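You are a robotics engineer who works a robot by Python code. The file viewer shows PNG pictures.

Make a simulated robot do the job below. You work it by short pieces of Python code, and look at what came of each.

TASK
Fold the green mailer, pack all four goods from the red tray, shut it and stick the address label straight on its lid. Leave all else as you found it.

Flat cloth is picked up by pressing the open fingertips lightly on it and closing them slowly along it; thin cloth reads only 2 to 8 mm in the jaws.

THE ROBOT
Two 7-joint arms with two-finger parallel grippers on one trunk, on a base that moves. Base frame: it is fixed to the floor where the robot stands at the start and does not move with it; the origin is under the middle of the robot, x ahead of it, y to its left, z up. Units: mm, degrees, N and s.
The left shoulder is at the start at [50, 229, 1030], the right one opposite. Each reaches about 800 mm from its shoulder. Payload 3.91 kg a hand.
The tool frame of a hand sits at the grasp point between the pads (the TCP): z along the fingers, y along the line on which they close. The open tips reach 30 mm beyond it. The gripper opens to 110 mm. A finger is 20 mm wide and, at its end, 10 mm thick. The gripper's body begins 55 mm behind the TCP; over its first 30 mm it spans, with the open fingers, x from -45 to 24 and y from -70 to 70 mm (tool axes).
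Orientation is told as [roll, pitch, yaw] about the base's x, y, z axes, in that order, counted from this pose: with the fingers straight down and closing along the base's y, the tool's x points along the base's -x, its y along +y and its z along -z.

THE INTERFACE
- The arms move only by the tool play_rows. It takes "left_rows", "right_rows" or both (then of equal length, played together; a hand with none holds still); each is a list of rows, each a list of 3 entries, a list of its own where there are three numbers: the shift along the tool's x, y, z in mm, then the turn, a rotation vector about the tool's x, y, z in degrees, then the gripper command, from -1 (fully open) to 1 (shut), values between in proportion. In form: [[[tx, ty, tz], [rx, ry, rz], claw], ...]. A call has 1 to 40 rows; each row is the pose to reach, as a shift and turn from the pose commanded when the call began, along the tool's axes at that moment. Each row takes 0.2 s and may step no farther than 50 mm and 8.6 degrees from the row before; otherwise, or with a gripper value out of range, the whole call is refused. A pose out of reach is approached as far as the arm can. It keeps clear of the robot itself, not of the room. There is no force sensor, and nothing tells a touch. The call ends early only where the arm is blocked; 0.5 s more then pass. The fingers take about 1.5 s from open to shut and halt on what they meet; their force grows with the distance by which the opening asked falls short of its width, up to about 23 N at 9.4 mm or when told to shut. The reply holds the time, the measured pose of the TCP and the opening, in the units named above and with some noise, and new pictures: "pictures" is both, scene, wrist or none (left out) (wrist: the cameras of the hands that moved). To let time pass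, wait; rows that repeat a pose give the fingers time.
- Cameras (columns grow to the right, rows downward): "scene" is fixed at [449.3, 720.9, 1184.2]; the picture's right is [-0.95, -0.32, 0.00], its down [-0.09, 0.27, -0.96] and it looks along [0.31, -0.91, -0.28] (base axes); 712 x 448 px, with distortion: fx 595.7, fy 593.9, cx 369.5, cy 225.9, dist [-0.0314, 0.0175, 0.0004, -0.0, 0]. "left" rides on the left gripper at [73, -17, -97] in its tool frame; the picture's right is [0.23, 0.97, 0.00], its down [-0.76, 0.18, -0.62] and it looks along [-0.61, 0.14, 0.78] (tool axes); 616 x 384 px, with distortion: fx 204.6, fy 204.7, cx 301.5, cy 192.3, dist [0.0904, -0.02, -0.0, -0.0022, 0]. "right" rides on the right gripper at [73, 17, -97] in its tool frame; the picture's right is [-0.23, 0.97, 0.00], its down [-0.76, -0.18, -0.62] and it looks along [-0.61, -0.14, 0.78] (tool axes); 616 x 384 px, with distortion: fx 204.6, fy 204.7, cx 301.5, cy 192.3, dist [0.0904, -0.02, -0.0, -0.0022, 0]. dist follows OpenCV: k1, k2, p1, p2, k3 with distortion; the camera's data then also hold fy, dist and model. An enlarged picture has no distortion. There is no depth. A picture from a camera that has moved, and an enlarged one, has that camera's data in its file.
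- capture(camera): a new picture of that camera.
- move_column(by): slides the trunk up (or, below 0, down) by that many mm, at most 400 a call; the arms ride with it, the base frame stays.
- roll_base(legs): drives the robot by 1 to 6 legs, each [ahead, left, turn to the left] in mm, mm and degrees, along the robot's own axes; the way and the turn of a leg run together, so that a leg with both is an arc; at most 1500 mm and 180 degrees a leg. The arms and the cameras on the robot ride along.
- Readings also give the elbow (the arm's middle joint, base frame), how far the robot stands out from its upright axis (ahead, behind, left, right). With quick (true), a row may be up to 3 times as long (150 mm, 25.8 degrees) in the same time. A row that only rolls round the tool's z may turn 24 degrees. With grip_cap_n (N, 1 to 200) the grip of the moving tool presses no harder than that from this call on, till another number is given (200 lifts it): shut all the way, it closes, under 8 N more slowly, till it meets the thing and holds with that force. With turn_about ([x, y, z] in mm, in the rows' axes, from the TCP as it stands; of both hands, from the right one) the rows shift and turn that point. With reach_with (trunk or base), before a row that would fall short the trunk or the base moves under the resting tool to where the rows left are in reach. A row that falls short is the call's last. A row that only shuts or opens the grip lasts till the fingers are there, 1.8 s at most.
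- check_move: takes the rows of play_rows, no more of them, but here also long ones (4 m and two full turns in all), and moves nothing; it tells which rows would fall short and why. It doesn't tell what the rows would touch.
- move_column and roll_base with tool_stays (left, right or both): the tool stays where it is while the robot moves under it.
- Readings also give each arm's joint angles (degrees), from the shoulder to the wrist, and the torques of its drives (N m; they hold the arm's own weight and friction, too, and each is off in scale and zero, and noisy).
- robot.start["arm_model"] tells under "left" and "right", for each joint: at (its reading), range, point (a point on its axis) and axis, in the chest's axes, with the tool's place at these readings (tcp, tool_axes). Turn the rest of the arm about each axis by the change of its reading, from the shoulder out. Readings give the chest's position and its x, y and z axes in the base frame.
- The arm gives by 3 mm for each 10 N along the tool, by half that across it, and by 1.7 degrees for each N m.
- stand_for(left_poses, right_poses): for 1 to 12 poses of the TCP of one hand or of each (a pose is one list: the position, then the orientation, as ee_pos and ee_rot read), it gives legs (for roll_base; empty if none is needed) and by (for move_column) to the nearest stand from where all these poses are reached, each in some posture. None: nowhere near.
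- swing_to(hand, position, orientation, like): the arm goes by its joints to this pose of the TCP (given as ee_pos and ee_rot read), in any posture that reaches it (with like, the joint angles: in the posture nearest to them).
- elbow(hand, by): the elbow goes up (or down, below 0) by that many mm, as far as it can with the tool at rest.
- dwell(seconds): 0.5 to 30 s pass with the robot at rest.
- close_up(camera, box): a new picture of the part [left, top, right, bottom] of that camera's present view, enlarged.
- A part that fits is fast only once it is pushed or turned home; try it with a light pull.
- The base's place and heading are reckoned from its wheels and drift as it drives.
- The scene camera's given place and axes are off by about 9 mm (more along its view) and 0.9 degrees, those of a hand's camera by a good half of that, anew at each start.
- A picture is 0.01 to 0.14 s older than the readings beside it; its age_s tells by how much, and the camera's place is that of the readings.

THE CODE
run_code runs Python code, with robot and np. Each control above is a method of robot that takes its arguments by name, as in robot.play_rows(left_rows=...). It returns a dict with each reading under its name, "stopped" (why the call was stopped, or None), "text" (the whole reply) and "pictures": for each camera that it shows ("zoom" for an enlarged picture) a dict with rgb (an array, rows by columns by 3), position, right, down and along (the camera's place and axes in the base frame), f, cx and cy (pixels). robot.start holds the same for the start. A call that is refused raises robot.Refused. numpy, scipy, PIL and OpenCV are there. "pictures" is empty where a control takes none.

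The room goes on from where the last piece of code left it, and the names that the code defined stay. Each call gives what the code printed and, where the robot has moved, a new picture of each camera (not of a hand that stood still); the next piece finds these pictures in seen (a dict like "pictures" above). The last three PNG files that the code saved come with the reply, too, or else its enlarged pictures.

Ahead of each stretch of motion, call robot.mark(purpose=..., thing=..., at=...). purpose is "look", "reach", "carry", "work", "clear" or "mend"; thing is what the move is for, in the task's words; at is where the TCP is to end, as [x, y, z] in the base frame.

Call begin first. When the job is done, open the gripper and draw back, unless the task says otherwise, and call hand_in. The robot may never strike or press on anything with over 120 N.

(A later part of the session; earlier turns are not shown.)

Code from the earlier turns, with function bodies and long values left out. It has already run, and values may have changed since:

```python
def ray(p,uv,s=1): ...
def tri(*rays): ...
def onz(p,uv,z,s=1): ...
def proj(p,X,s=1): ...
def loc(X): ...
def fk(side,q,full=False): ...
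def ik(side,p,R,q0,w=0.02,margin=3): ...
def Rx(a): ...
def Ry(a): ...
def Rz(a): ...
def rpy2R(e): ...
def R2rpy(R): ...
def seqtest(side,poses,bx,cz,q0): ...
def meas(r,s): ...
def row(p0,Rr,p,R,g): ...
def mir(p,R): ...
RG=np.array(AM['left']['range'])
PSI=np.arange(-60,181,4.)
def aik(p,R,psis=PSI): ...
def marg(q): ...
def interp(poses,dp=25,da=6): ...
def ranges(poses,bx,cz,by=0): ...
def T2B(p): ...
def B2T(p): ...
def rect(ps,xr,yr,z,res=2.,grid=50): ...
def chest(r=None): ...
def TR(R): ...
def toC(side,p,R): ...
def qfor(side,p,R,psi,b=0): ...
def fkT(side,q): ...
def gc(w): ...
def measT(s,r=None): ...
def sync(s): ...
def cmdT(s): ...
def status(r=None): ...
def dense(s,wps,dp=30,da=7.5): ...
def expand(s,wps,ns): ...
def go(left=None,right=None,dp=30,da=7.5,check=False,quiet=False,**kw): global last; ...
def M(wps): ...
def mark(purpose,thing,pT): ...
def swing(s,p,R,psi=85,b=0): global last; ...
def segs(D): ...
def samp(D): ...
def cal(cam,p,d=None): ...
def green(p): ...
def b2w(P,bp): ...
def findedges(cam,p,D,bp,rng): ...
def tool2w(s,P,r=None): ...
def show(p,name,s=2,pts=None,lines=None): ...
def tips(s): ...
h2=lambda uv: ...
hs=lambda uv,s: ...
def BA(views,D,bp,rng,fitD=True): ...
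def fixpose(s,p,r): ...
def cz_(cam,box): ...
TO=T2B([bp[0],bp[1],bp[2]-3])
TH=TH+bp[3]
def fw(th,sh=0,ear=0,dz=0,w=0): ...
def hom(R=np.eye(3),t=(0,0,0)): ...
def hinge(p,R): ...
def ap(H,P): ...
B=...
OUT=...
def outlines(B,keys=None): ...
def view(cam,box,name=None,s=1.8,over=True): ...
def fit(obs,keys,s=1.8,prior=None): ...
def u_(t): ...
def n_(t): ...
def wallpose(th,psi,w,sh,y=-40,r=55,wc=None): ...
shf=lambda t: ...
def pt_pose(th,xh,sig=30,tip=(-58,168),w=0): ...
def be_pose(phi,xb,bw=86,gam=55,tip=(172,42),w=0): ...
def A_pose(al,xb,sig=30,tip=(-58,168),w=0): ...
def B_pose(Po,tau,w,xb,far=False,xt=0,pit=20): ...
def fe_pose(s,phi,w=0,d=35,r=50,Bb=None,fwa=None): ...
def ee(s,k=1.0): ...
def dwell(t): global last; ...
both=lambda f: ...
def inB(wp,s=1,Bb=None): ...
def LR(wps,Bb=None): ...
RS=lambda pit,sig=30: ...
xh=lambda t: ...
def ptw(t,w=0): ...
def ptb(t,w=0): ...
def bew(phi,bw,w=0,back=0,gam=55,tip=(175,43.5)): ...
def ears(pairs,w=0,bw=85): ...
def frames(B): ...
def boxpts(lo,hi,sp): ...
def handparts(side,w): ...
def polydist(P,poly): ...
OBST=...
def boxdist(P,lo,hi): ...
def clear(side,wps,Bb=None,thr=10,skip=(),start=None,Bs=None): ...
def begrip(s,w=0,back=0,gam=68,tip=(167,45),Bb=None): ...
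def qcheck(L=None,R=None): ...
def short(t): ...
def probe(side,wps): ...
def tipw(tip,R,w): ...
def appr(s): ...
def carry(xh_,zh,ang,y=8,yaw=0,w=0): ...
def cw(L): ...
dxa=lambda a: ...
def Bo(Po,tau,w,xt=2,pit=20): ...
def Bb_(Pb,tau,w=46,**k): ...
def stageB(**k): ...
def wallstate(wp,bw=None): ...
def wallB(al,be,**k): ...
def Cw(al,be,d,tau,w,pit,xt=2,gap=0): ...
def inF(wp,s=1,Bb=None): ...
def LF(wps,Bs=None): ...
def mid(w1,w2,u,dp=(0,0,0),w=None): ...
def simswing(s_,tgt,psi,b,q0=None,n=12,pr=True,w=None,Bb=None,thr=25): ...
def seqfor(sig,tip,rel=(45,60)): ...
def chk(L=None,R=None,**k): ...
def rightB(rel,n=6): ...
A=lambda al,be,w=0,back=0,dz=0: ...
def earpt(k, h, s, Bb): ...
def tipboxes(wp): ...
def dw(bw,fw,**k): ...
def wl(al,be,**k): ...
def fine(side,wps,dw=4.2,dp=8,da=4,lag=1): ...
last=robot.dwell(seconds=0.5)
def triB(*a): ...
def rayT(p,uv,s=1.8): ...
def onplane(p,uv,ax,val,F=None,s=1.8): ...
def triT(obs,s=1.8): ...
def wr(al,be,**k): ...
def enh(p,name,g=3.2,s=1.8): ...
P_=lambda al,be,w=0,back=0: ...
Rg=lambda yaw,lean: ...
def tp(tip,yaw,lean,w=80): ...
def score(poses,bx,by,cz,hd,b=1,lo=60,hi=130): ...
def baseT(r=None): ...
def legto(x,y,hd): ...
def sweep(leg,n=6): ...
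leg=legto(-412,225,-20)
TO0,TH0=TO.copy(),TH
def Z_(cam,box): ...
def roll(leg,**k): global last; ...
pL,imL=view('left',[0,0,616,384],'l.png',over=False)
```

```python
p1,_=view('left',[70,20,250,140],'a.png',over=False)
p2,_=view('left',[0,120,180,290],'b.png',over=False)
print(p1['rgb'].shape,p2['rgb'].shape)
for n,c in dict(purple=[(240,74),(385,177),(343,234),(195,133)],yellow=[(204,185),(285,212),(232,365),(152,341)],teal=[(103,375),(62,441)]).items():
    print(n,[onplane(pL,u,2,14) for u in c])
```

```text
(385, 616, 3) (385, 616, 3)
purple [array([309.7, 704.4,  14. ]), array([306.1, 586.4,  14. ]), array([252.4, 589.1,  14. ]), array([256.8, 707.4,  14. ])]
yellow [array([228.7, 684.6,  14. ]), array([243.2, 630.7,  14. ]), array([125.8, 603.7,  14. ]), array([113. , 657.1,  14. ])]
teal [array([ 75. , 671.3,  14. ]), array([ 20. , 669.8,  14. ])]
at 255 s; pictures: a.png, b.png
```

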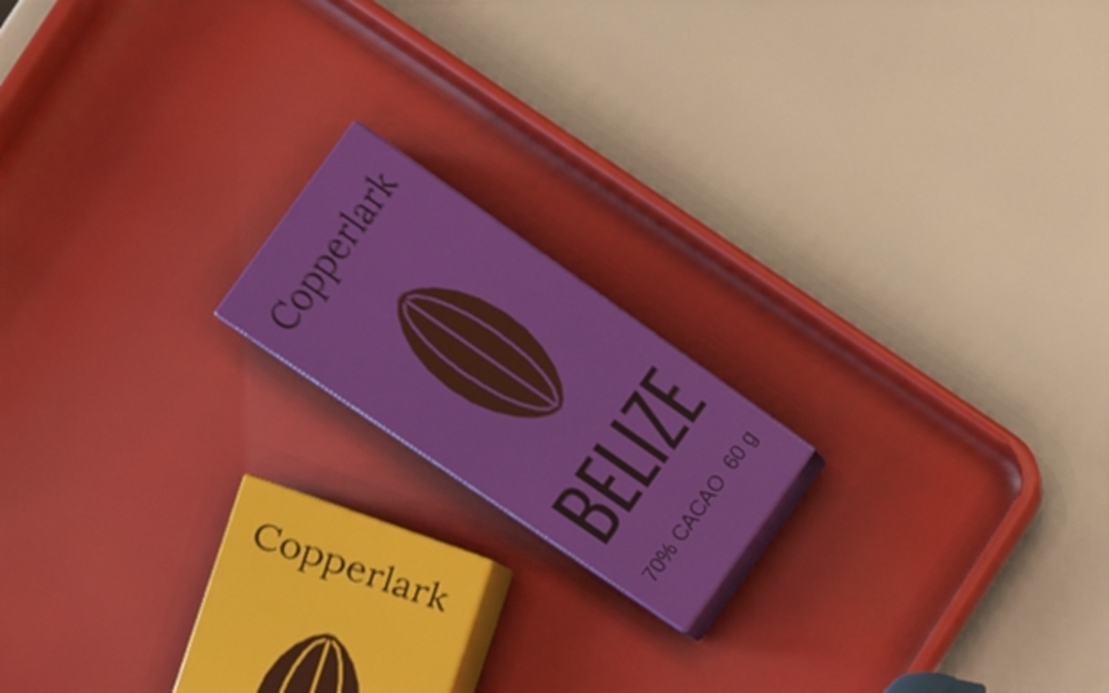

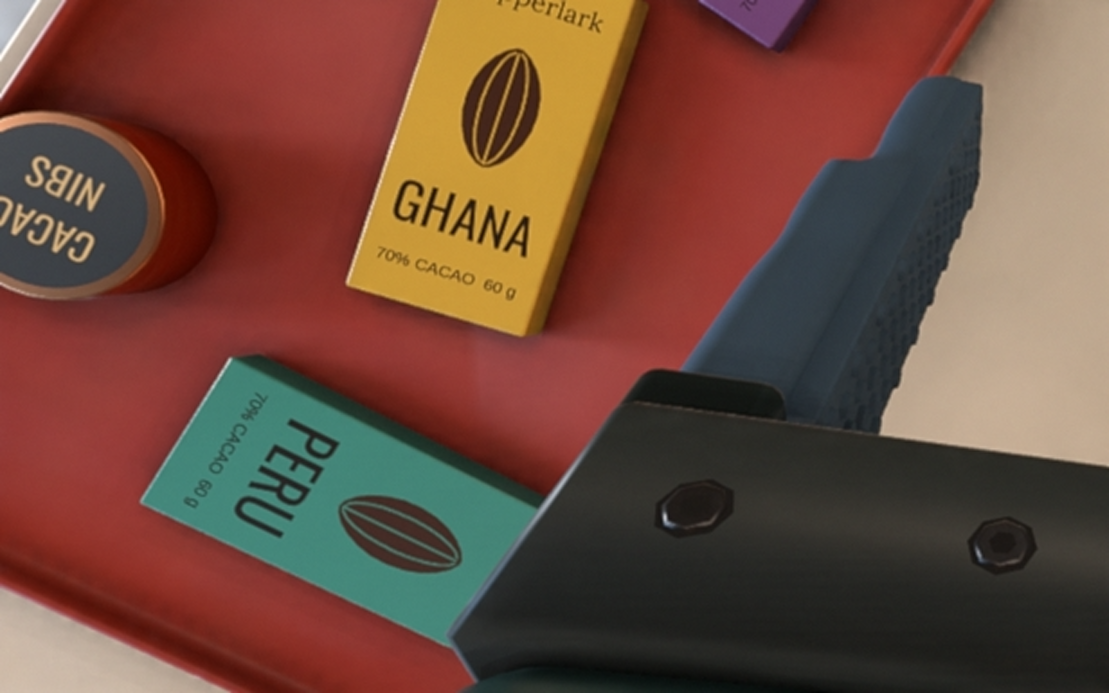

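```python
Pp=np.array([onplane(p1,u,2,14) for u in [(355,122),(815,452),(693,634),(216,313)]])
Py=np.array([onplane(p1,(246,474),2,14),onplane(p1,(492,561),2,14),onplane(p2,(525,335),2,14),onplane(p2,(347,286),2,14)])
Pt=np.array([onplane(p2,u,2,14) for u in [(232,357),(141,501),(445,640)]])
print(Pp,Pp.mean(0),np.linalg.norm(np.roll(Pp,-1,0)-Pp,axis=1));print(Py,Py.mean(0),np.linalg.norm(np.roll(Py,-1,0)-Py,axis=1));print(Pt)
print('purple bottom corners',[onplane(p1,u,2,4) for u in [(824,462),(704,638)]],'yellow',onplane(p1,(512,573),2,4),onplane(p2,(544,333),2,4))
print('far rim',[onplane(p1,u,2,18) for u in [(420,50),(700,232),(990,420)]],'far floor edge',[onplane(p1,u,2,4) for u in [(420,78),(700,265),(980,455)]])
print('near rim',[onplane(p2,u,2,18) for u in [(0,585),(210,680)]],[onplane(p2,u,2,4) for u in [(0,550),(290,685)]])
for h in (25,30,35,40,45):
    P=np.array([onplane(p2,u,2,h) for u in [(165,210),(50,112),(55,298),(120,132),(130,277),(0,120),(0,288)]])
    A_=np.c_[2*P[:,:2],np.ones(len(P))];c=np.linalg.lstsq(A_,(P[:,:2]**2).sum(1),rcond=None)[0];r=np.sqrt(c[2]+c[0]**2+c[1]**2)
    Q=np.array([onplane(p2,u,2,4) for u in [(216,215),(200,168),(195,262)]])
    print(h,c[:2],2*r,np.linalg.norm(Q[:,:2]-c[:2],axis=1)*2)
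```

```text
[[309.9 704.9  14. ]
 [305.6 585.6  14. ]
 [252.7 586.1  14. ]
 [256.4 706.8  14. ]] [281.2 645.8  14. ] [119.4  52.9 120.7  53.6]
[[229.  684.   14. ]
 [242.  631.5  14. ]
 [126.7 602.8  14. ]
 [112.6 655.5  14. ]] [177.6 643.4  14. ] [ 54.1 118.8  54.6 119.8]
[[ 75.  671.9  14. ]
 [ 20.9 670.8  14. ]
 [ 23.9 571.5  14. ]]
purple bottom corners [array([306.2, 586.6,   4. ]), array([253.1, 587.6,   4. ])] yellow [241.5 631.9   4. ] [126.3 602.7   4. ]
far rim [array([331. , 698.9,  18. ]), array([332.9, 630.8,  18. ]), array([335.1, 554.9,  18. ])] far floor edge [array([328.6, 706.6,   4. ]), array([329.4, 634.6,   4. ]), array([329.7, 556.8,   4. ])]
near rim [array([-18.8, 687.9,  18. ]), array([-18.1, 623. ,  18. ])] [array([-20.9, 703.8,   4. ]), array([-20.5, 608.8,   4. ])]
25 [ 96.9 726.2] 56.82136958969994 [46.9 47.8 47.8]
30 [ 99.6 721.8] 55.901219756335564 [36.7 39.9 41.2]
35 [102.2 717.4] 54.98106992298028 [26.5 33.3 36.3]
40 [104.8 713. ] 54.06092008961302 [16.3 29.  33.9]
45 [107.5 708.6] 53.140770256290125 [ 6.3 28.  34.5]
at 255 s; pictures: none, as the robot has not moved
```

```python
bp,bh=baseT();print(bp,bh)
cz=B2T(last['chest position'])[2]
def sc(tip,yaw,lean,cz=cz,dx=0,dy=0):
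    w=tp(tip,yaw,lean);return score([('a',w[0],w[1])],bp[0]+dx,bp[1]+dy,cz,bh)[0]
G=dict(yellow=((177.6,643.4,8),[14]),purple=((281,646,8),[88.3,-91.7]),teal=((50,612,8),[91,-89]),tin=((95,729,8),[0,30,60,90,-30]),box=((-9,-34,8),[-90,90,0]),boxtin=((-9,63,8),[-90,-45,0,45,90]))
Ls=[-25,-15,0,10,15,20,25,30,35]
print(' '*16,Ls)
for n,(tip,ys) in G.items():
    for y in ys: print('%8s %6.1f'%(n,y),[int(sc(tip,y,l)) for l in Ls])
print(robot.start['arm_model']['left'].keys() if isinstance(robot.start['arm_model']['left'],dict) else None)
```

```text
[-413.6  222.3] -19.59630449902734
                 [-25, -15, 0, 10, 15, 20, 25, 30, 35]
  yellow   14.0 [-50, 4, 36, 49, 54, 50, 44, 35, 24]
  purple   88.3 [-50, -50, -50, -50, -50, -50, -50, -50, -50]
  purple  -91.7 [-50, -50, -50, -50, -50, -50, -50, -50, -50]
    teal   91.0 [26, 25, 32, 40, 36, 31, 27, 24, 20]
    teal  -89.0 [29, 36, 32, 26, 25, 25, 26, 28, 31]
     tin    0.0 [5, 26, 45, 25, 17, 12, 9, 7, 5]
     tin   30.0 [-50, 21, 45, 28, 21, 17, 14, 12, 11]
     tin   60.0 [-12, 22, 45, 36, 33, 31, 26, 22, 18]
     tin   90.0 [14, 30, 45, 46, 44, 41, 41, 36, 33]
     tin  -30.0 [26, 35, 45, 28, 22, 17, 14, 12, 12]
     box  -90.0 [-50, -11, 12, 21, 25, 28, 31, 34, 37]
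     box   90.0 [1, -2, 1, 1, -11, -50, -50, -50, -50]
     box    0.0 [-50, 7, 12, 13, 13, 12, 12, 11, 9]
  boxtin  -90.0 [12, 20, 32, 39, 43, 45, 44, 44, 43]
  boxtin  -45.0 [15, 23, 32, 36, 37, 32, 27, 20, 11]
  boxtin    0.0 [28, 31, 32, 31, 29, 28, 26, 24, 21]
  boxtin   45.0 [43, 39, 31, 26, 23, 20, 16, 13, 10]
  boxtin   90.0 [6, 3, 0, -2, -1, 0, 1, 2, 1]
dict_keys(['at', 'range', 'point', 'axis', 'slides', 'tcp', 'tool_axes'])
at 255 s; pictures: none, as the robot has not moved
```

```python
print([l for l in last['text'].split('\n') if l.startswith(('stands','trunk','robot x'))])
def best(tip,opts,**k):
    r=[(sc(tip,y,l,**k),y,l) for y,l in opts];return max(r)
for cz_n in (398,360,320):
  for d in (0,30,60,90):
    dx,dy=d*np.cos(np.radians(bh)),d*np.sin(np.radians(bh))
    k=dict(cz=cz_n,dx=dx,dy=dy)
    print(cz_n,d,'purple88',[int(sc((281,646,8),88.3,l,**k)) for l in (0,10,20,30)],'purple-92',[int(sc((281,646,8),-91.7,l,**k)) for l in (-30,-20,-10,0,10)],'box',[int(sc((-9,-34,28),-90,l,**k)) for l in (-20,-10,0,10,20)],'box90',[int(sc((-9,-34,28),90,l,**k)) for l in (-20,-10,0,10,20)],'box0',[int(sc((-9,-34,28),0,l,**k)) for l in (0,10,20)])
```

```text
['trunk travel left (down, up): [-416.0, 87.0]', 'robot x, y, heading: [319.5, 74.3, -29.7]', 'stands out: [626.0, 295.0, 548.0, 601.0]']
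398 0 purple88 [-50, -50, -50, -50] purple-92 [-50, -50, -50, -50, -50] box [-50, 3, 13, 22, 29] box90 [0, -2, 0, 2, -50] box0 [13, 14, 13]
398 30 purple88 [-50, 3, 11, 14] purple-92 [14, 11, 3, -50, -50] box [-5, 7, 16, 24, 30] box90 [7, 2, -2, -1, -5] box0 [16, 15, 14]
398 60 purple88 [9, 19, 25, 27] purple-92 [27, 25, 19, 9, -50] box [0, 10, 18, 25, 32] box90 [14, 9, 4, -1, -2] box0 [18, 17, 15]
398 90 purple88 [22, 30, 35, 37] purple-92 [37, 35, 30, 22, 9] box [3, 11, 19, 26, 32] box90 [21, 15, 10, 5, -1] box0 [19, 17, 14]
360 0 purple88 [-50, -50, -1, 3] purple-92 [3, -1, -50, -50, -50] box [-50, 5, 14, 22, 30] box90 [0, -3, -1, 2, -50] box0 [14, 14, 14]
360 30 purple88 [-1, 11, 18, 21] purple-92 [21, 18, 11, -1, -50] box [-2, 8, 17, 24, 31] box90 [7, 3, -1, -3, -2] box0 [17, 16, 15]
360 60 purple88 [16, 25, 30, 33] purple-92 [33, 30, 25, 16, 1] box [1, 10, 18, 25, 32] box90 [14, 9, 5, 0, -3] box0 [18, 17, 15]
360 90 purple88 [27, 35, 36, 33] purple-92 [33, 36, 35, 27, 16] box [4, 12, 19, 26, 33] box90 [21, 15, 11, 6, 0] box0 [19, 17, 14]
320 0 purple88 [-50, -3, 7, 11] purple-92 [11, 7, -3, -50, -50] box [-8, 6, 15, 23, 30] box90 [0, -3, -2, 1, -8] box0 [15, 15, 14]
320 30 purple88 [6, 17, 23, 26] purple-92 [26, 23, 17, 6, -50] box [0, 9, 17, 25, 32] box90 [7, 3, 0, -4, -1] box0 [17, 16, 15]
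320 60 purple88 [21, 29, 33, 30] purple-92 [30, 33, 29, 21, 8] box [2, 11, 19, 26, 32] box90 [14, 9, 5, 1, -4] box0 [19, 17, 14]
320 90 purple88 [31, 34, 32, 29] purple-92 [29, 32, 34, 31, 21] box [4, 12, 19, 26, 33] box90 [20, 15, 11, 7, 2] box0 [19, 17, 14]
at 255 s; pictures: none, as the robot has not moved
```

```python
try: print(sweep([80,0,0]))
except Exception as e: print(e)
p,_=view('scene',[420,150,712,448],'s.png',over=False)
p3,_=view('right',[60,60,460,330],'r.png',over=False)
print(robot.start['text'][:1500])
```

```text
left [[277.0, 429.0, 206.0], [289.0, 425.0, 206.0], [302.0, 420.0, 206.0], [314.0, 416.0, 206.0], [327.0, 411.0, 206.0], [340.0, 407.0, 206.0]]
left clear: {}
right [[-177.0, -302.0, 193.0], [-164.0, -306.0, 193.0], [-152.0, -311.0, 193.0], [-139.0, -315.0, 193.0], [-127.0, -320.0, 193.0], [-114.0, -324.0, 193.0]]
right clear: {}
None
time_s: 0.0
left_ee_pos: [396.7, 127.7, 1024.8]
left_ee_rot: [-0.1, 0.0, 0.0]
left_finger_gap: 109.9
left_joint angles: [99.6, 33.4, -66.7, 104.3, 106.2, -115.2, 76.2]
left_joint torques: [11.7, -0.53, 5.37, -0.79, 0.08, -0.14, 0.03]
left_elbow: [316.0, 383.0, 1084.3]
right_ee_pos: [322.9, -139.8, 1052.4]
right_ee_rot: [0.1, 0.1, -0.1]
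right_finger_gap: 110.1
right_joint angles: [105.2, 38.3, -63.6, 116.1, -61.0, 115.2, -92.6]
right_joint torques: [13.67, -1.0, 4.12, -2.64, -0.09, 0.08, 0.18]
right_elbow: [291.9, -406.4, 1104.7]
trunk travel left (down, up): [-250.0, 253.0]
robot x, y, heading: [-1.0, 0.9, 0.2]
stands out: [441.0, 295.0, 452.0, 476.0]
chest position: [-0.8, -0.4, 1030.7]
chest axes: [[1.0, 0.0, 0.0], [0.0, 1.0, 0.0], [0.0, 0.0, 1.0]]
at 255 s; pictures: s.png, r.png
```

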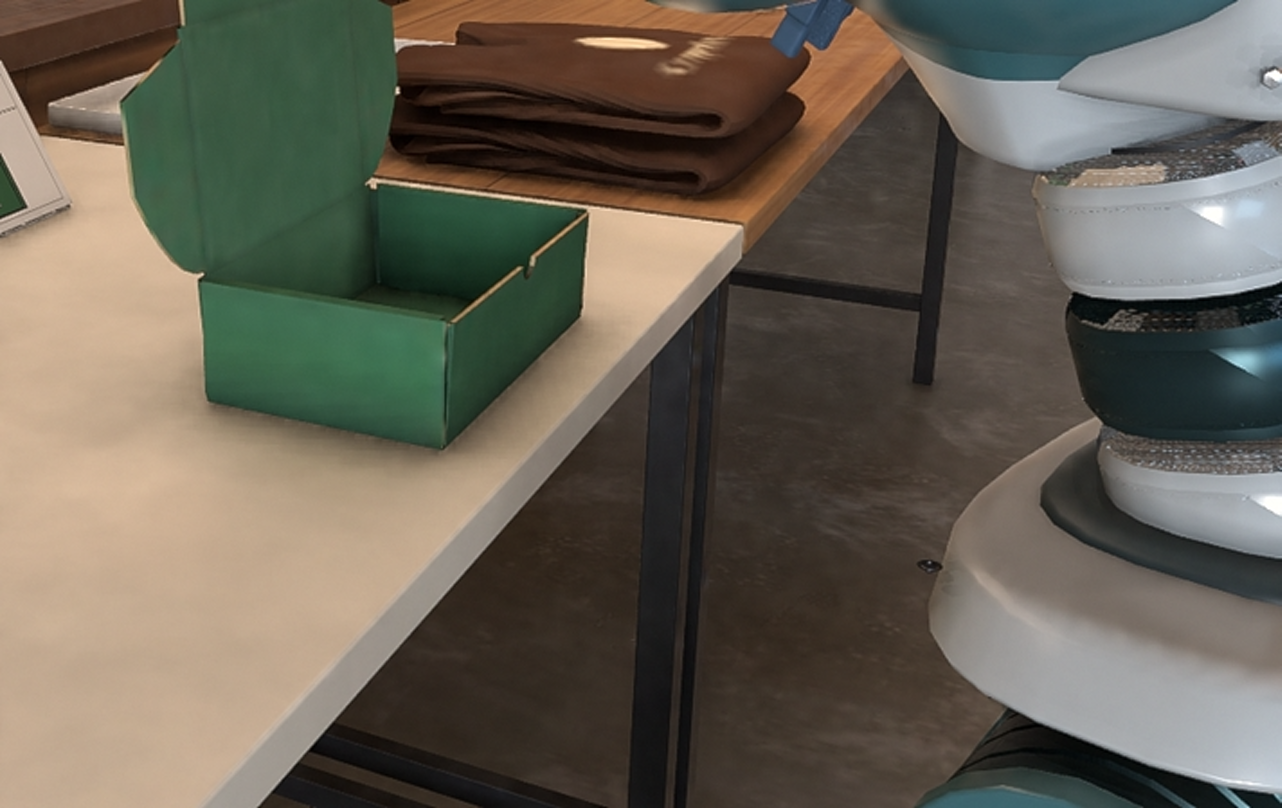

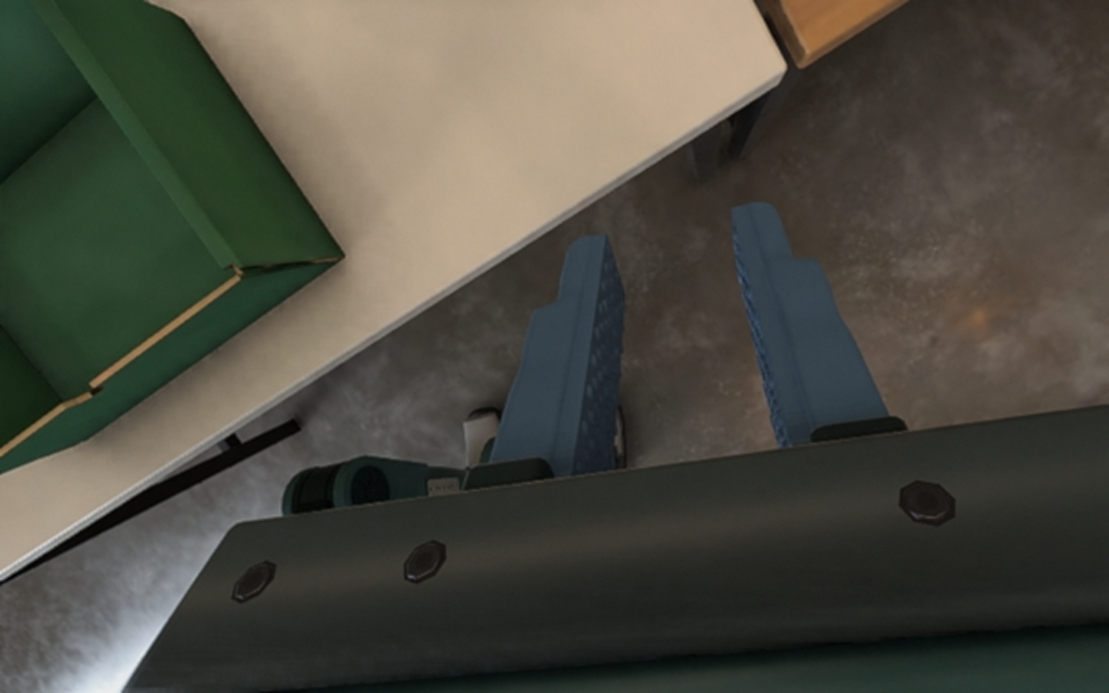

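```python
print('leg foot',onplane(p3,(298,426),2,-799.5))
for z in (-799,-700,-600,-500): print('base bit',z,onplane(p3,(290,490),2,z),onplane(p3,(480,415),2,z))
for y in (150,220,280): print('hip',onplane(p,(930,600),1,y),'knee',onplane(p,(915,800),1,y))
print('stretcher',[onplane(p,u,1,-370) for u in [(330,735),(590,800)]])
pf,_=view('scene',[330,300,712,448],'s.png',over=False)
```

```text
leg foot [-102.6  735.2 -799.5]
base bit -799 [-222.6  857.3 -799. ] [-288.8  328.1 -799. ]
base bit -700 [-218.2  752.6 -700. ] [-278.4  270.8 -700. ]
base bit -600 [-213.7  646.9 -600. ] [-267.9  212.8 -600. ]
base bit -500 [-209.2  541.2 -500. ] [-257.5  154.9 -500. ]
hip [-348.1  150.    -8.9] knee [-351.6  150.  -118. ]
hip [-354.   220.    28.6] knee [-357.2  220.   -70.1]
hip [-359.1  280.    60.8] knee [-362.  280.  -29.]
stretcher [array([ 241.9, -370. , -590.7]), array([ -32.3, -370. , -571.9])]
at 255 s; pictures: s.png
```

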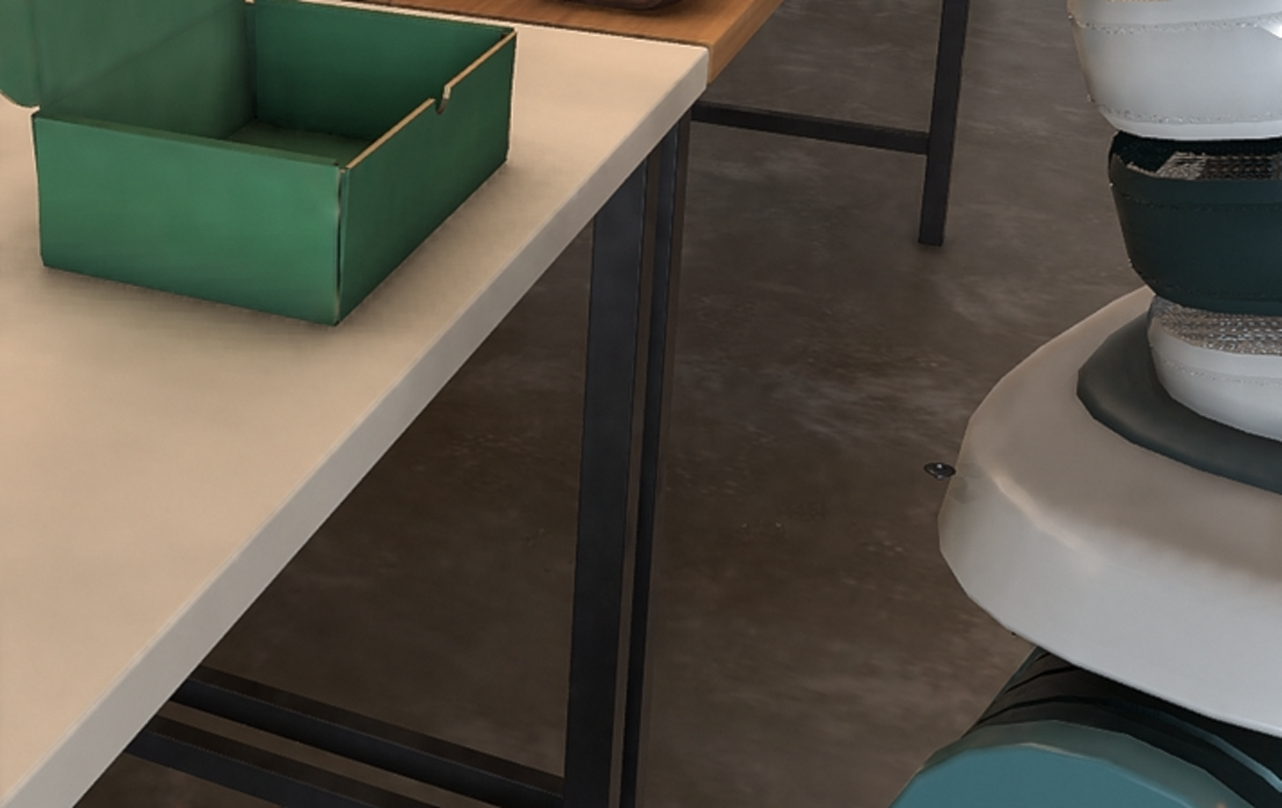

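```python
mark('reach','goods in the red tray',cmdT('left')[0])
roll([90,0,0],tool_stays='left')
p1b,_=view('left',[70,20,250,140],'a.png',over=False)
pR,_=view('right',[0,0,400,250],'r.png')
```

```text
['robot x, y, heading: [396.9, 27.8, -29.8]', 'stands out: [536.0, 295.0, 587.0, 600.0]']
left T [264.4 434.1 205.7] err [0. 0. 0.] rot [0. 0. 0.] gap 90.2 q [ 113.   72. -124.  113. -125.   74.   91.]
right T [-103.2 -328.4  191.3] err [0. 0. 0.] rot [0. 0. 0.] gap 30.2 q [ 101.   98. -108.  126. -109.   62.   32.]
t 257.2 chest [-330.6  191.3  395.6] stopped None
(array([-329.3,  190.1]), np.float64(-19.69630449902734))
at 257 s; pictures: scene, right, a.png, r.png
```

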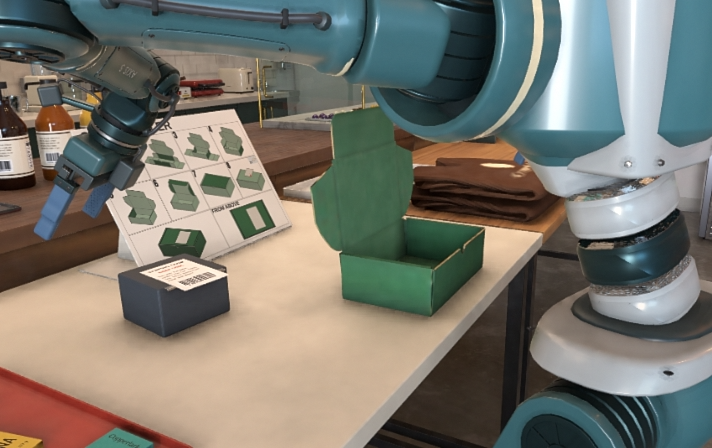

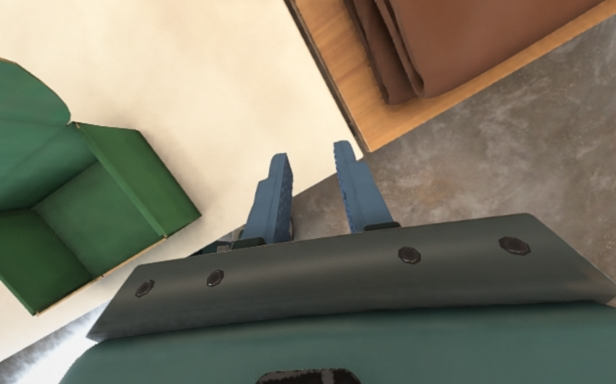

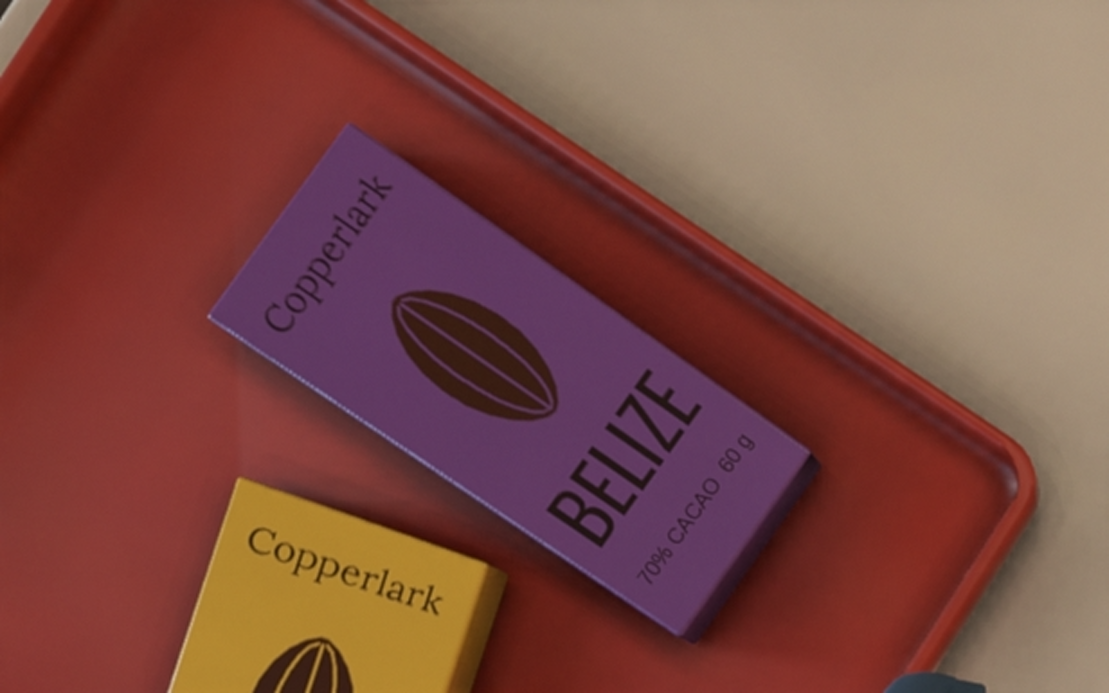

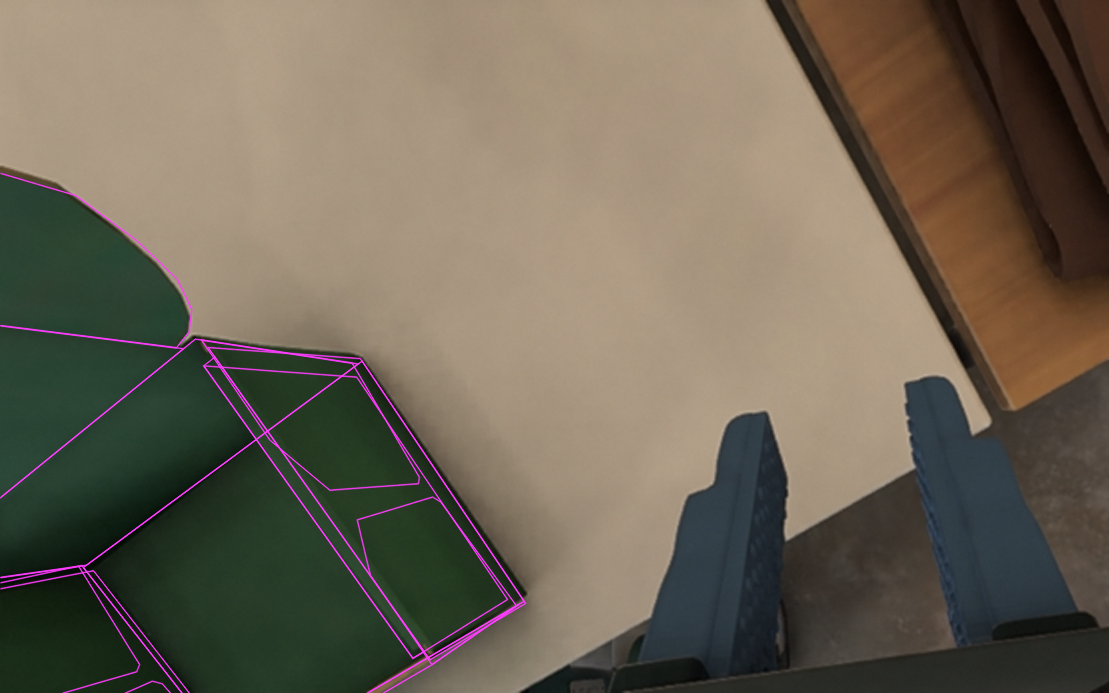

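```python
bp,bh=baseT();cz=B2T(last['chest position'])[2]
Pp=np.array([onplane(p1b,u,2,14) for u in [(349,124),(811,454),(688,637),(209,317)]]);print(Pp.mean(0))
print(onplane(p1b,(239,478),2,14),onplane(p1b,(487,564),2,14))
Yc=np.array([177.3,644.3,0]);yy=14
hov=tp(Yc+[0,0,55],yy,0,78);pick=tp(Yc+[0,0,6],yy,0,78)
def boxp(x,y,z,lean=0,w=60): return tp(Rz(B['yaw'])@[x,y,z]+np.array([B['x'],B['y'],0]),-90+B['yaw'],lean,w)
path=[hov,pick,tp(Yc+[0,0,50],yy,0,54),tp((90,480,105),-25,0,54),tp((0,250,115),-70,0,54),boxp(-8,60,115,0,54),boxp(-4,-30,100,0,54),boxp(-3,-38,60,0,54),boxp(-3,-38,4,0,54)]
chk(path,dp=40);clear('left',path,thr=20)
for w in path: print(int(score([('a',w[0],w[1])],bp[0],bp[1],cz,bh)[0]),end=' ')
for n,tip,y in [('purple',(281,646,6),-91.7),('teal',(48,612,6),-89),('tin',(95,729,6),-90)]: print(n,[int(sc(tip,y,l,cz=cz)) for l in (-10,0,10)])
```

```text
[280.1 646.1  14. ]
[227.6 684.2  14. ] [241.  631.7  14. ]
check 36 every row is in reach
left clear: {('f+', 'table'): (4.0, 9.0), ('f-', 'table'): (4.0, 9.0), ('body', 'wL'): (15.4, 5.33), ('body', 'lid'): (16.1, 9.0), ('f+', 'floor'): (1.0, 9.0), ('f-', 'floor'): (1.0, 9.0), ('body', 'fw'): (15.4, 9.0), ('body', 'bw'): (19.8, 9.0)}
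29 47 30 18 5 33 21 20 19 purple [30, 21, 8]
teal [8, 0, -2]
tin [7, 6, 9]
at 257 s; pictures: scene
```

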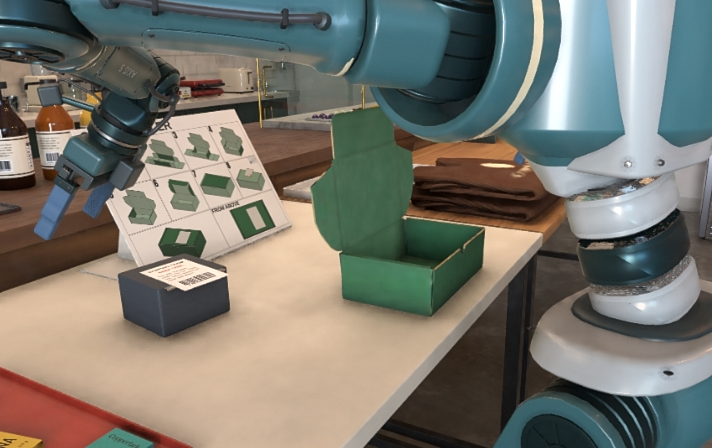

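```python
print(RG,PSI)
def rng(w,b=1):
    Q=Rz(-bh);q,E=aik(Q@(np.array(w[0])-[bp[0],bp[1],cz]),Q@w[1])
    if q is None: return 'far'
    m=marg(q)[b];i=np.argmax(m)
    return ''.join('#' if x>10 else '+' if x>0 else '.' for x in m),int(PSI[i]),q[b,i].round()
for n,w in [('yellow',pick),('teal',tp((48,612,6),-89,0)),('tealup',tp((48,612,60),-89,0)),('tin',tp((95,729,6),-90,0)),('tin-30',tp((95,729,6),-30,0)),('tin0',tp((95,729,6),0,0)),('purple',tp((281,646,6),-91.7,0)),('mid',tp((0,250,115),-70,0)),('mid2',tp((60,250,115),-90,0)),('mid3',tp((90,430,100),-90,0)),('mid4',tp((130,430,100),-90,0)),('box',boxp(-3,-38,4))]:
    print('%7s'%n,*rng(w))
```

```text
[[ -66.  170.]
 [ -23.  147.]
 [-147.  147.]
 [   2.  144.]
 [-164.  164.]
 [-115.  115.]
 [-172.  172.]] [-60. -56. -52. -48. -44. -40. -36. -32. -28. -24. -20. -16. -12.  -8.  -4.   0.   4.   8.  12.  16.  20.  24.  28.  32.  36.  40.  44.  48.  52.  56.  60.  64.  68.
  72.  76.  80.  84.  88.  92.  96. 100. 104. 108. 112. 116. 120. 124. 128. 132. 136. 140. 144. 148. 152. 156. 160. 164. 168. 172. 176. 180.]
 yellow ##++++........++++######################....................+ 92 [ 17.  88. -47.  81. -87.  60.  25.]
   teal +++.............++++++#########++..............++##+++++..+++ 44 [ -41.   44.   40.  111. -124.   92.  -80.]
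 tealup .....................+++#####+++.................+++#####+... 48 [ -48.   49.   49.  116. -116.   96.  -75.]
    tin +++++........+++++###############++............++##++++++++++ 48 [ -37.   56.   41.   83. -116.   86.  -99.]
 tin-30 #++++........+++++###############++............++##++++++++## 48 [ -37.   56.   41.   83. -116.   86.  -39.]
   tin0 #++++........+++++###############++............++##++++++++## 48 [ -37.   56.   41.   83. -116.   86.   -9.]
 purple ####+++........++###########################++............... 84 [ 61.  68. -81.  47. -85.  69. -95.]
    mid ...............................++++++++++++++++++++.......... 72 [  46.   48.  -59.  138. -112.  108.   29.]
   mid2 ..............................+++##############+++........... 80 [  61.   52.  -70.  128. -106.   97.    1.]
   mid3 ..........................+++########........................ 64 [  -7.   71.    1.  127. -109.   96.  -35.]
   mid4 .........................++++#########+...................... 72 [  18.   78.  -26.  119. -104.   89.  -37.]
    box ........................++++######################++++++..... 88 [  61.   -3.  -89.   79. -119.   87.   13.]
at 257 s; pictures: none, as the robot has not moved
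```

```python
mark('reach','yellow bar in the red tray',pick[0])
c0=(*cmdT('left'),78)
go([mid(c0,hov,0.55,(0,8,18)),hov],dp=32)
pA,_=view('left',[120,20,480,245],'a.png',over=False)
```

```text
NOTE ["left joints allow a turn about the tool's z of: [190.0, -140.0]"]
left T [176.6 641.3  87.5] err [-0.7 -3.   2.5] rot [-0.2 -0.4 -0.1] gap 78.4 q [ 105.   93. -126.   86.  -89.   68.   26.]
right T [-103.7 -328.4  191.4] err [-0.5  0.   0.1] rot [-0.  -0.1 -0. ] gap 30.2 q [ 101.   98. -108.  126. -109.   62.   32.]
t 259.5 chest [-331.1  191.4  395.6] stopped None
at 259 s; pictures: scene, left, a.png
```

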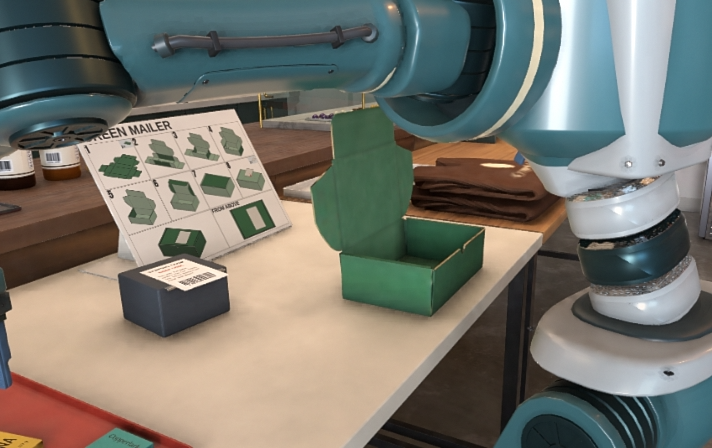

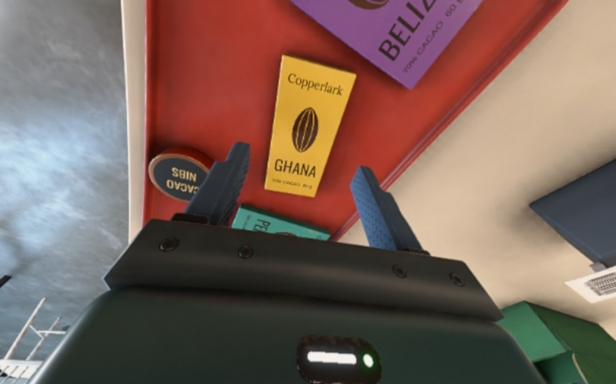

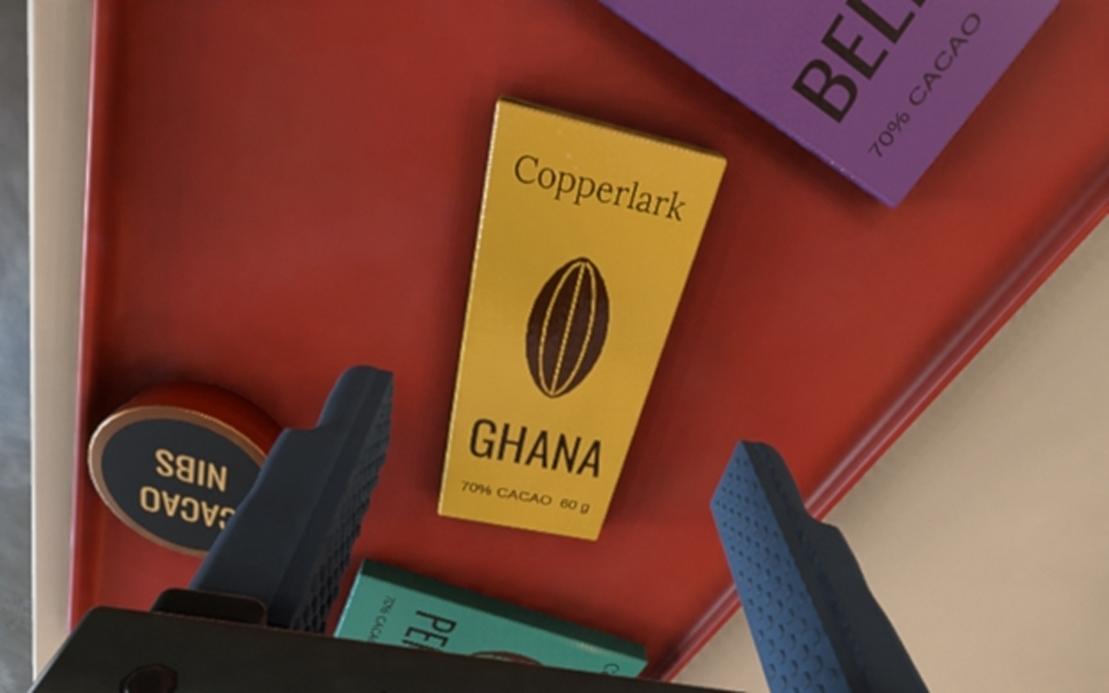

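```python
Q=np.array([onplane(pA,u,2,14) for u in [(499,101),(726,160),(597,540),(439,515)]]);print(Q,Q.mean(0),np.linalg.norm(np.roll(Q,-1,0)-Q,axis=1))
print(triT([(pA,(499,101)),(p1b,(239,478))]),triT([(pA,(726,160)),(p1b,(487,564))]),triT([(pA,(893,208)),(p1b,(688,637))]))
print(triT([(pA,(597,540)),(p2,(525,335))]),triT([(pA,(439,515)),(p2,(347,286))]))
print('teal',[onplane(pA,u,2,14) for u in [(362,572),(646,660)]])
for h in (20,25,30,35):
    P=np.array([onplane(pA,u,2,h) for u in [(88,455),(110,415),(160,404),(230,425),(265,455),(110,510),(160,545),(200,555)]])
    A_=np.c_[2*P[:,:2],np.ones(len(P))];c=np.linalg.lstsq(A_,(P[:,:2]**2).sum(1),rcond=None)[0];r=np.sqrt(c[2]+c[0]**2+c[1]**2)
    print(h,c[:2],2*r,[np.linalg.norm(onplane(pA,u,2,4)[:2]-c[:2])*2 for u in [(170,383),(230,393),(270,418)]])
print(B2T(pA['position']))
```

```text
[[226.9 681.9  14. ]
 [240.  629.1  14. ]
 [123.5 599.9  14. ]
 [110.  653.1  14. ]] [175.1 641.   14. ] [ 54.4 120.1  54.9 120.4]
(array([227.6, 681.9,  17.3]), [0.4, 0.4]) (array([240.7, 630. ,  17. ]), [0.5, 0.5]) (array([250.8, 586.1,  14.7]), [1.0, 1.0])
(array([127.2, 601.6,  17.6]), [1.0, 1.0]) (array([113.7, 653.6,  17.7]), [0.6, 0.6])
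teal [array([ 73.4, 669. ,  14. ]), array([ 75.9, 550.8,  14. ])]
20 [ 91.2 727.6] 58.22183238484798 [np.float64(55.527838478718515), np.float64(55.827425188595015), np.float64(56.81066330970928)]
25 [ 95.8 726.2] 56.49501935639369 [np.float64(49.788568210437084), np.float64(46.4573117985604), np.float64(47.497336463978996)]
30 [100.4 724.9] 54.768206327957074 [np.float64(45.40239615468405), np.float64(37.23946306975857), np.float64(38.35958616135028)]
35 [105.  723.5] 53.04139329948497 [np.float64(42.7874865181498), np.float64(28.322937236658174), np.float64(29.5606850999871)]
[247.3 680.9 188.6]
at 259 s; pictures: none, as the robot has not moved
```

```python
Yc=np.array([176.3,641.7,0]);yy=14
pick=tp(Yc+[0,0,6.5],yy,0,78)
go([tp(Yc+[0,0,25],yy,0,78),pick],dp=15)
go([(pick[0],pick[1],0)],grip_cap_n=12)
pA,_=view('left',[120,20,480,245],'a.png',over=False)
```

```text
NOTE ["left joints allow a turn about the tool's z of: [190.0, -140.0]"]
left T [175.9 642.7  35.4] err [-0.4  1.  -1.1] rot [-0.  -0.4  0. ] gap 78.4 q [  98.   88. -131.   82.  -84.   57.   25.]
right T [-103.6 -328.3  191.4] err [-0.4  0.   0.1] rot [-0.  -0.1  0.1] gap 30.2 q [ 101.   98. -108.  126. -109.   62.   32.]
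t 260.8 chest [-330.9  191.5  395.6] stopped None
NOTE ["left joints allow a turn about the tool's z of: [190.0, -140.0]"]
left T [176.3 642.2  35.3] err [-0.   0.5 -1.2] rot [-0.   0.1  0. ] gap 54.7 q [  98.   88. -131.   81.  -84.   57.   25.]
right T [-103.6 -328.3  191.4] err [-0.4  0.   0.1] rot [-0.  -0.1  0.1] gap 30.2 q [ 101.   98. -108.  126. -109.   62.   32.]
t 262.4 chest [-331.   191.4  395.6] stopped None
at 262 s; pictures: scene, left, a.png
```

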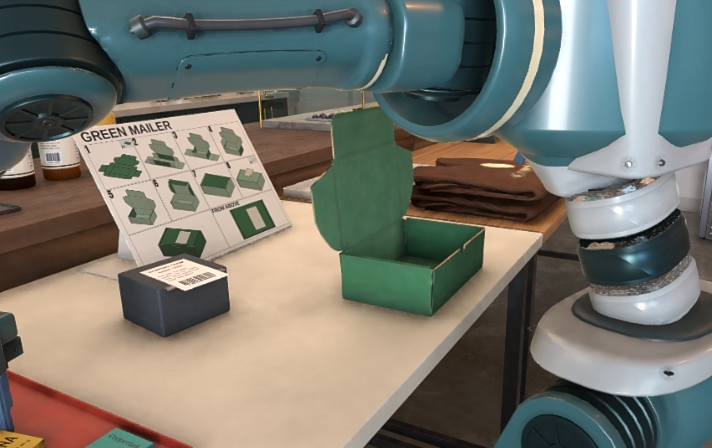

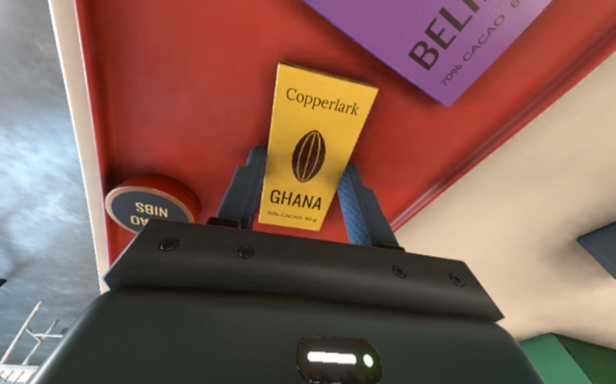

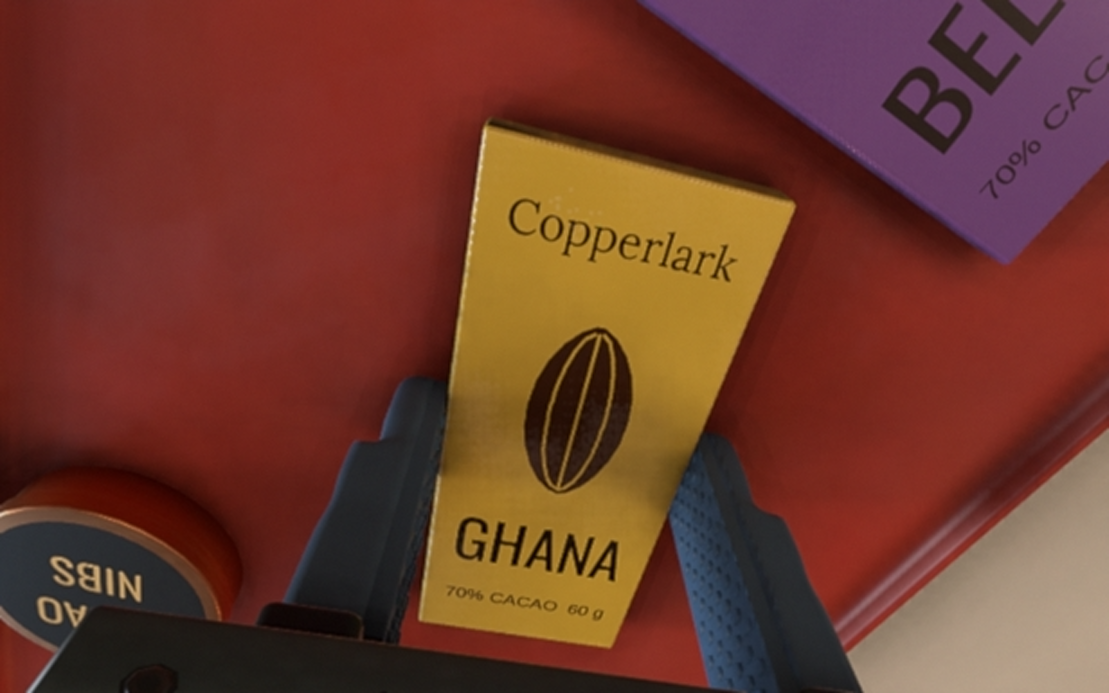

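```python
def carry(c,yaw,z0,dest,w=0):
    x,y,z=dest
    return [tp(np.array([c[0],c[1],z0+28]),yaw,0,w),tp(((c[0]*2+110)/3,(c[1]*2+460)/3,78),yaw+(-90-yaw)*0.15,0,w),tp((110,460,100),yaw+(-90-yaw)*0.5,0,w),tp((50,310,108),yaw+(-90-yaw)*0.85,0,w),tp((5,225,108),-90,0,w),boxp(-5,130,106,0,w),boxp(-5,(y+130)/2 if y<0 else y+25,104,0,w)]+([boxp(-4,y+12,92,0,w)] if y<0 else [])+[boxp(x,y,z+45,0,w)]
path=carry(Yc,yy,6.5,(-3,-38,4))
chk(path,dp=32);clear('left',[(a,b,55) for a,b,c in path],thr=22)
print([int(score([('a',w[0],w[1])],bp[0],bp[1],cz,bh,lo=30)[0]) for w in path])
```

```text
check 30 every row is in reach
left clear: {('f+', 'table'): (11.2, 0.17), ('f-', 'table'): (11.2, 0.17), ('body', 'wL'): (11.7, 5.21), ('body', 'lid'): (19.7, 9.0)}
[34, 22, 22, 10, 9, 21, 31, 22, 19]
at 262 s; pictures: scene
```

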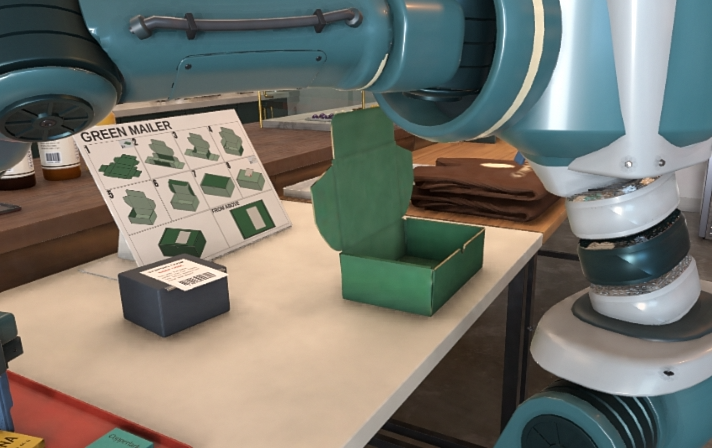

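```python
def carry(c,yaw,z0,dest,w=0):
    x,y,z=dest
    return [tp(np.array([c[0],c[1],z0+28]),yaw,0,w),tp(((c[0]*2+110)/3,(c[1]*2+460)/3,78),yaw+(-90-yaw)*0.15,0,w),tp((110,460,100),yaw+(-90-yaw)*0.5,0,w),tp((46,310,108),yaw+(-90-yaw)*0.85,0,w),tp((-5,222,108),-90,0,w),boxp(-8,130,106,0,w),boxp(-6,(y+130)/2 if y<0 else y+25,104,0,w)]+([boxp(-4,y+12,92,0,w)] if y<0 else [])+[boxp(x,y,z+45,0,w)]
path=carry(Yc,yy,6.5,(-3,-38,4))
t=qcheck(path);print(t);clear('left',[(a,b,55) for a,b,c in path],thr=22)
assert 'every row' in t
mark('carry','yellow bar into the mailer',boxp(-3,-38,4)[0])
go(path,dp=30)
pA,_=view('left',[60,0,560,312],'a.png')
pS,_=view('scene',[280,90,560,330],'s.png')
```

```text
every row is in reach
left clear: {('f+', 'table'): (11.2, 0.17), ('f-', 'table'): (11.2, 0.17), ('body', 'wL'): (19.8, 5.17), ('body', 'lid'): (19.7, 9.0)}
NOTE ["left joints allow a turn about the tool's z of: [190.0, -150.0]"]
left T [-11.  -39.   78.5] err [ 1.  -4.5 -0.5] rot [0.1 0.  0.1] gap 54.7 q [  83.   -6. -106.   82.  -94.   74.   19.]
right T [-103.6 -328.3  191.4] err [-0.4  0.   0.1] rot [-0.  -0.1  0.1] gap 30.2 q [ 102.   98. -108.  126. -109.   62.   32.]
t 268.9 chest [-331.   191.3  395.4] stopped None
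at 269 s; pictures: scene, left, a.png, s.png
```

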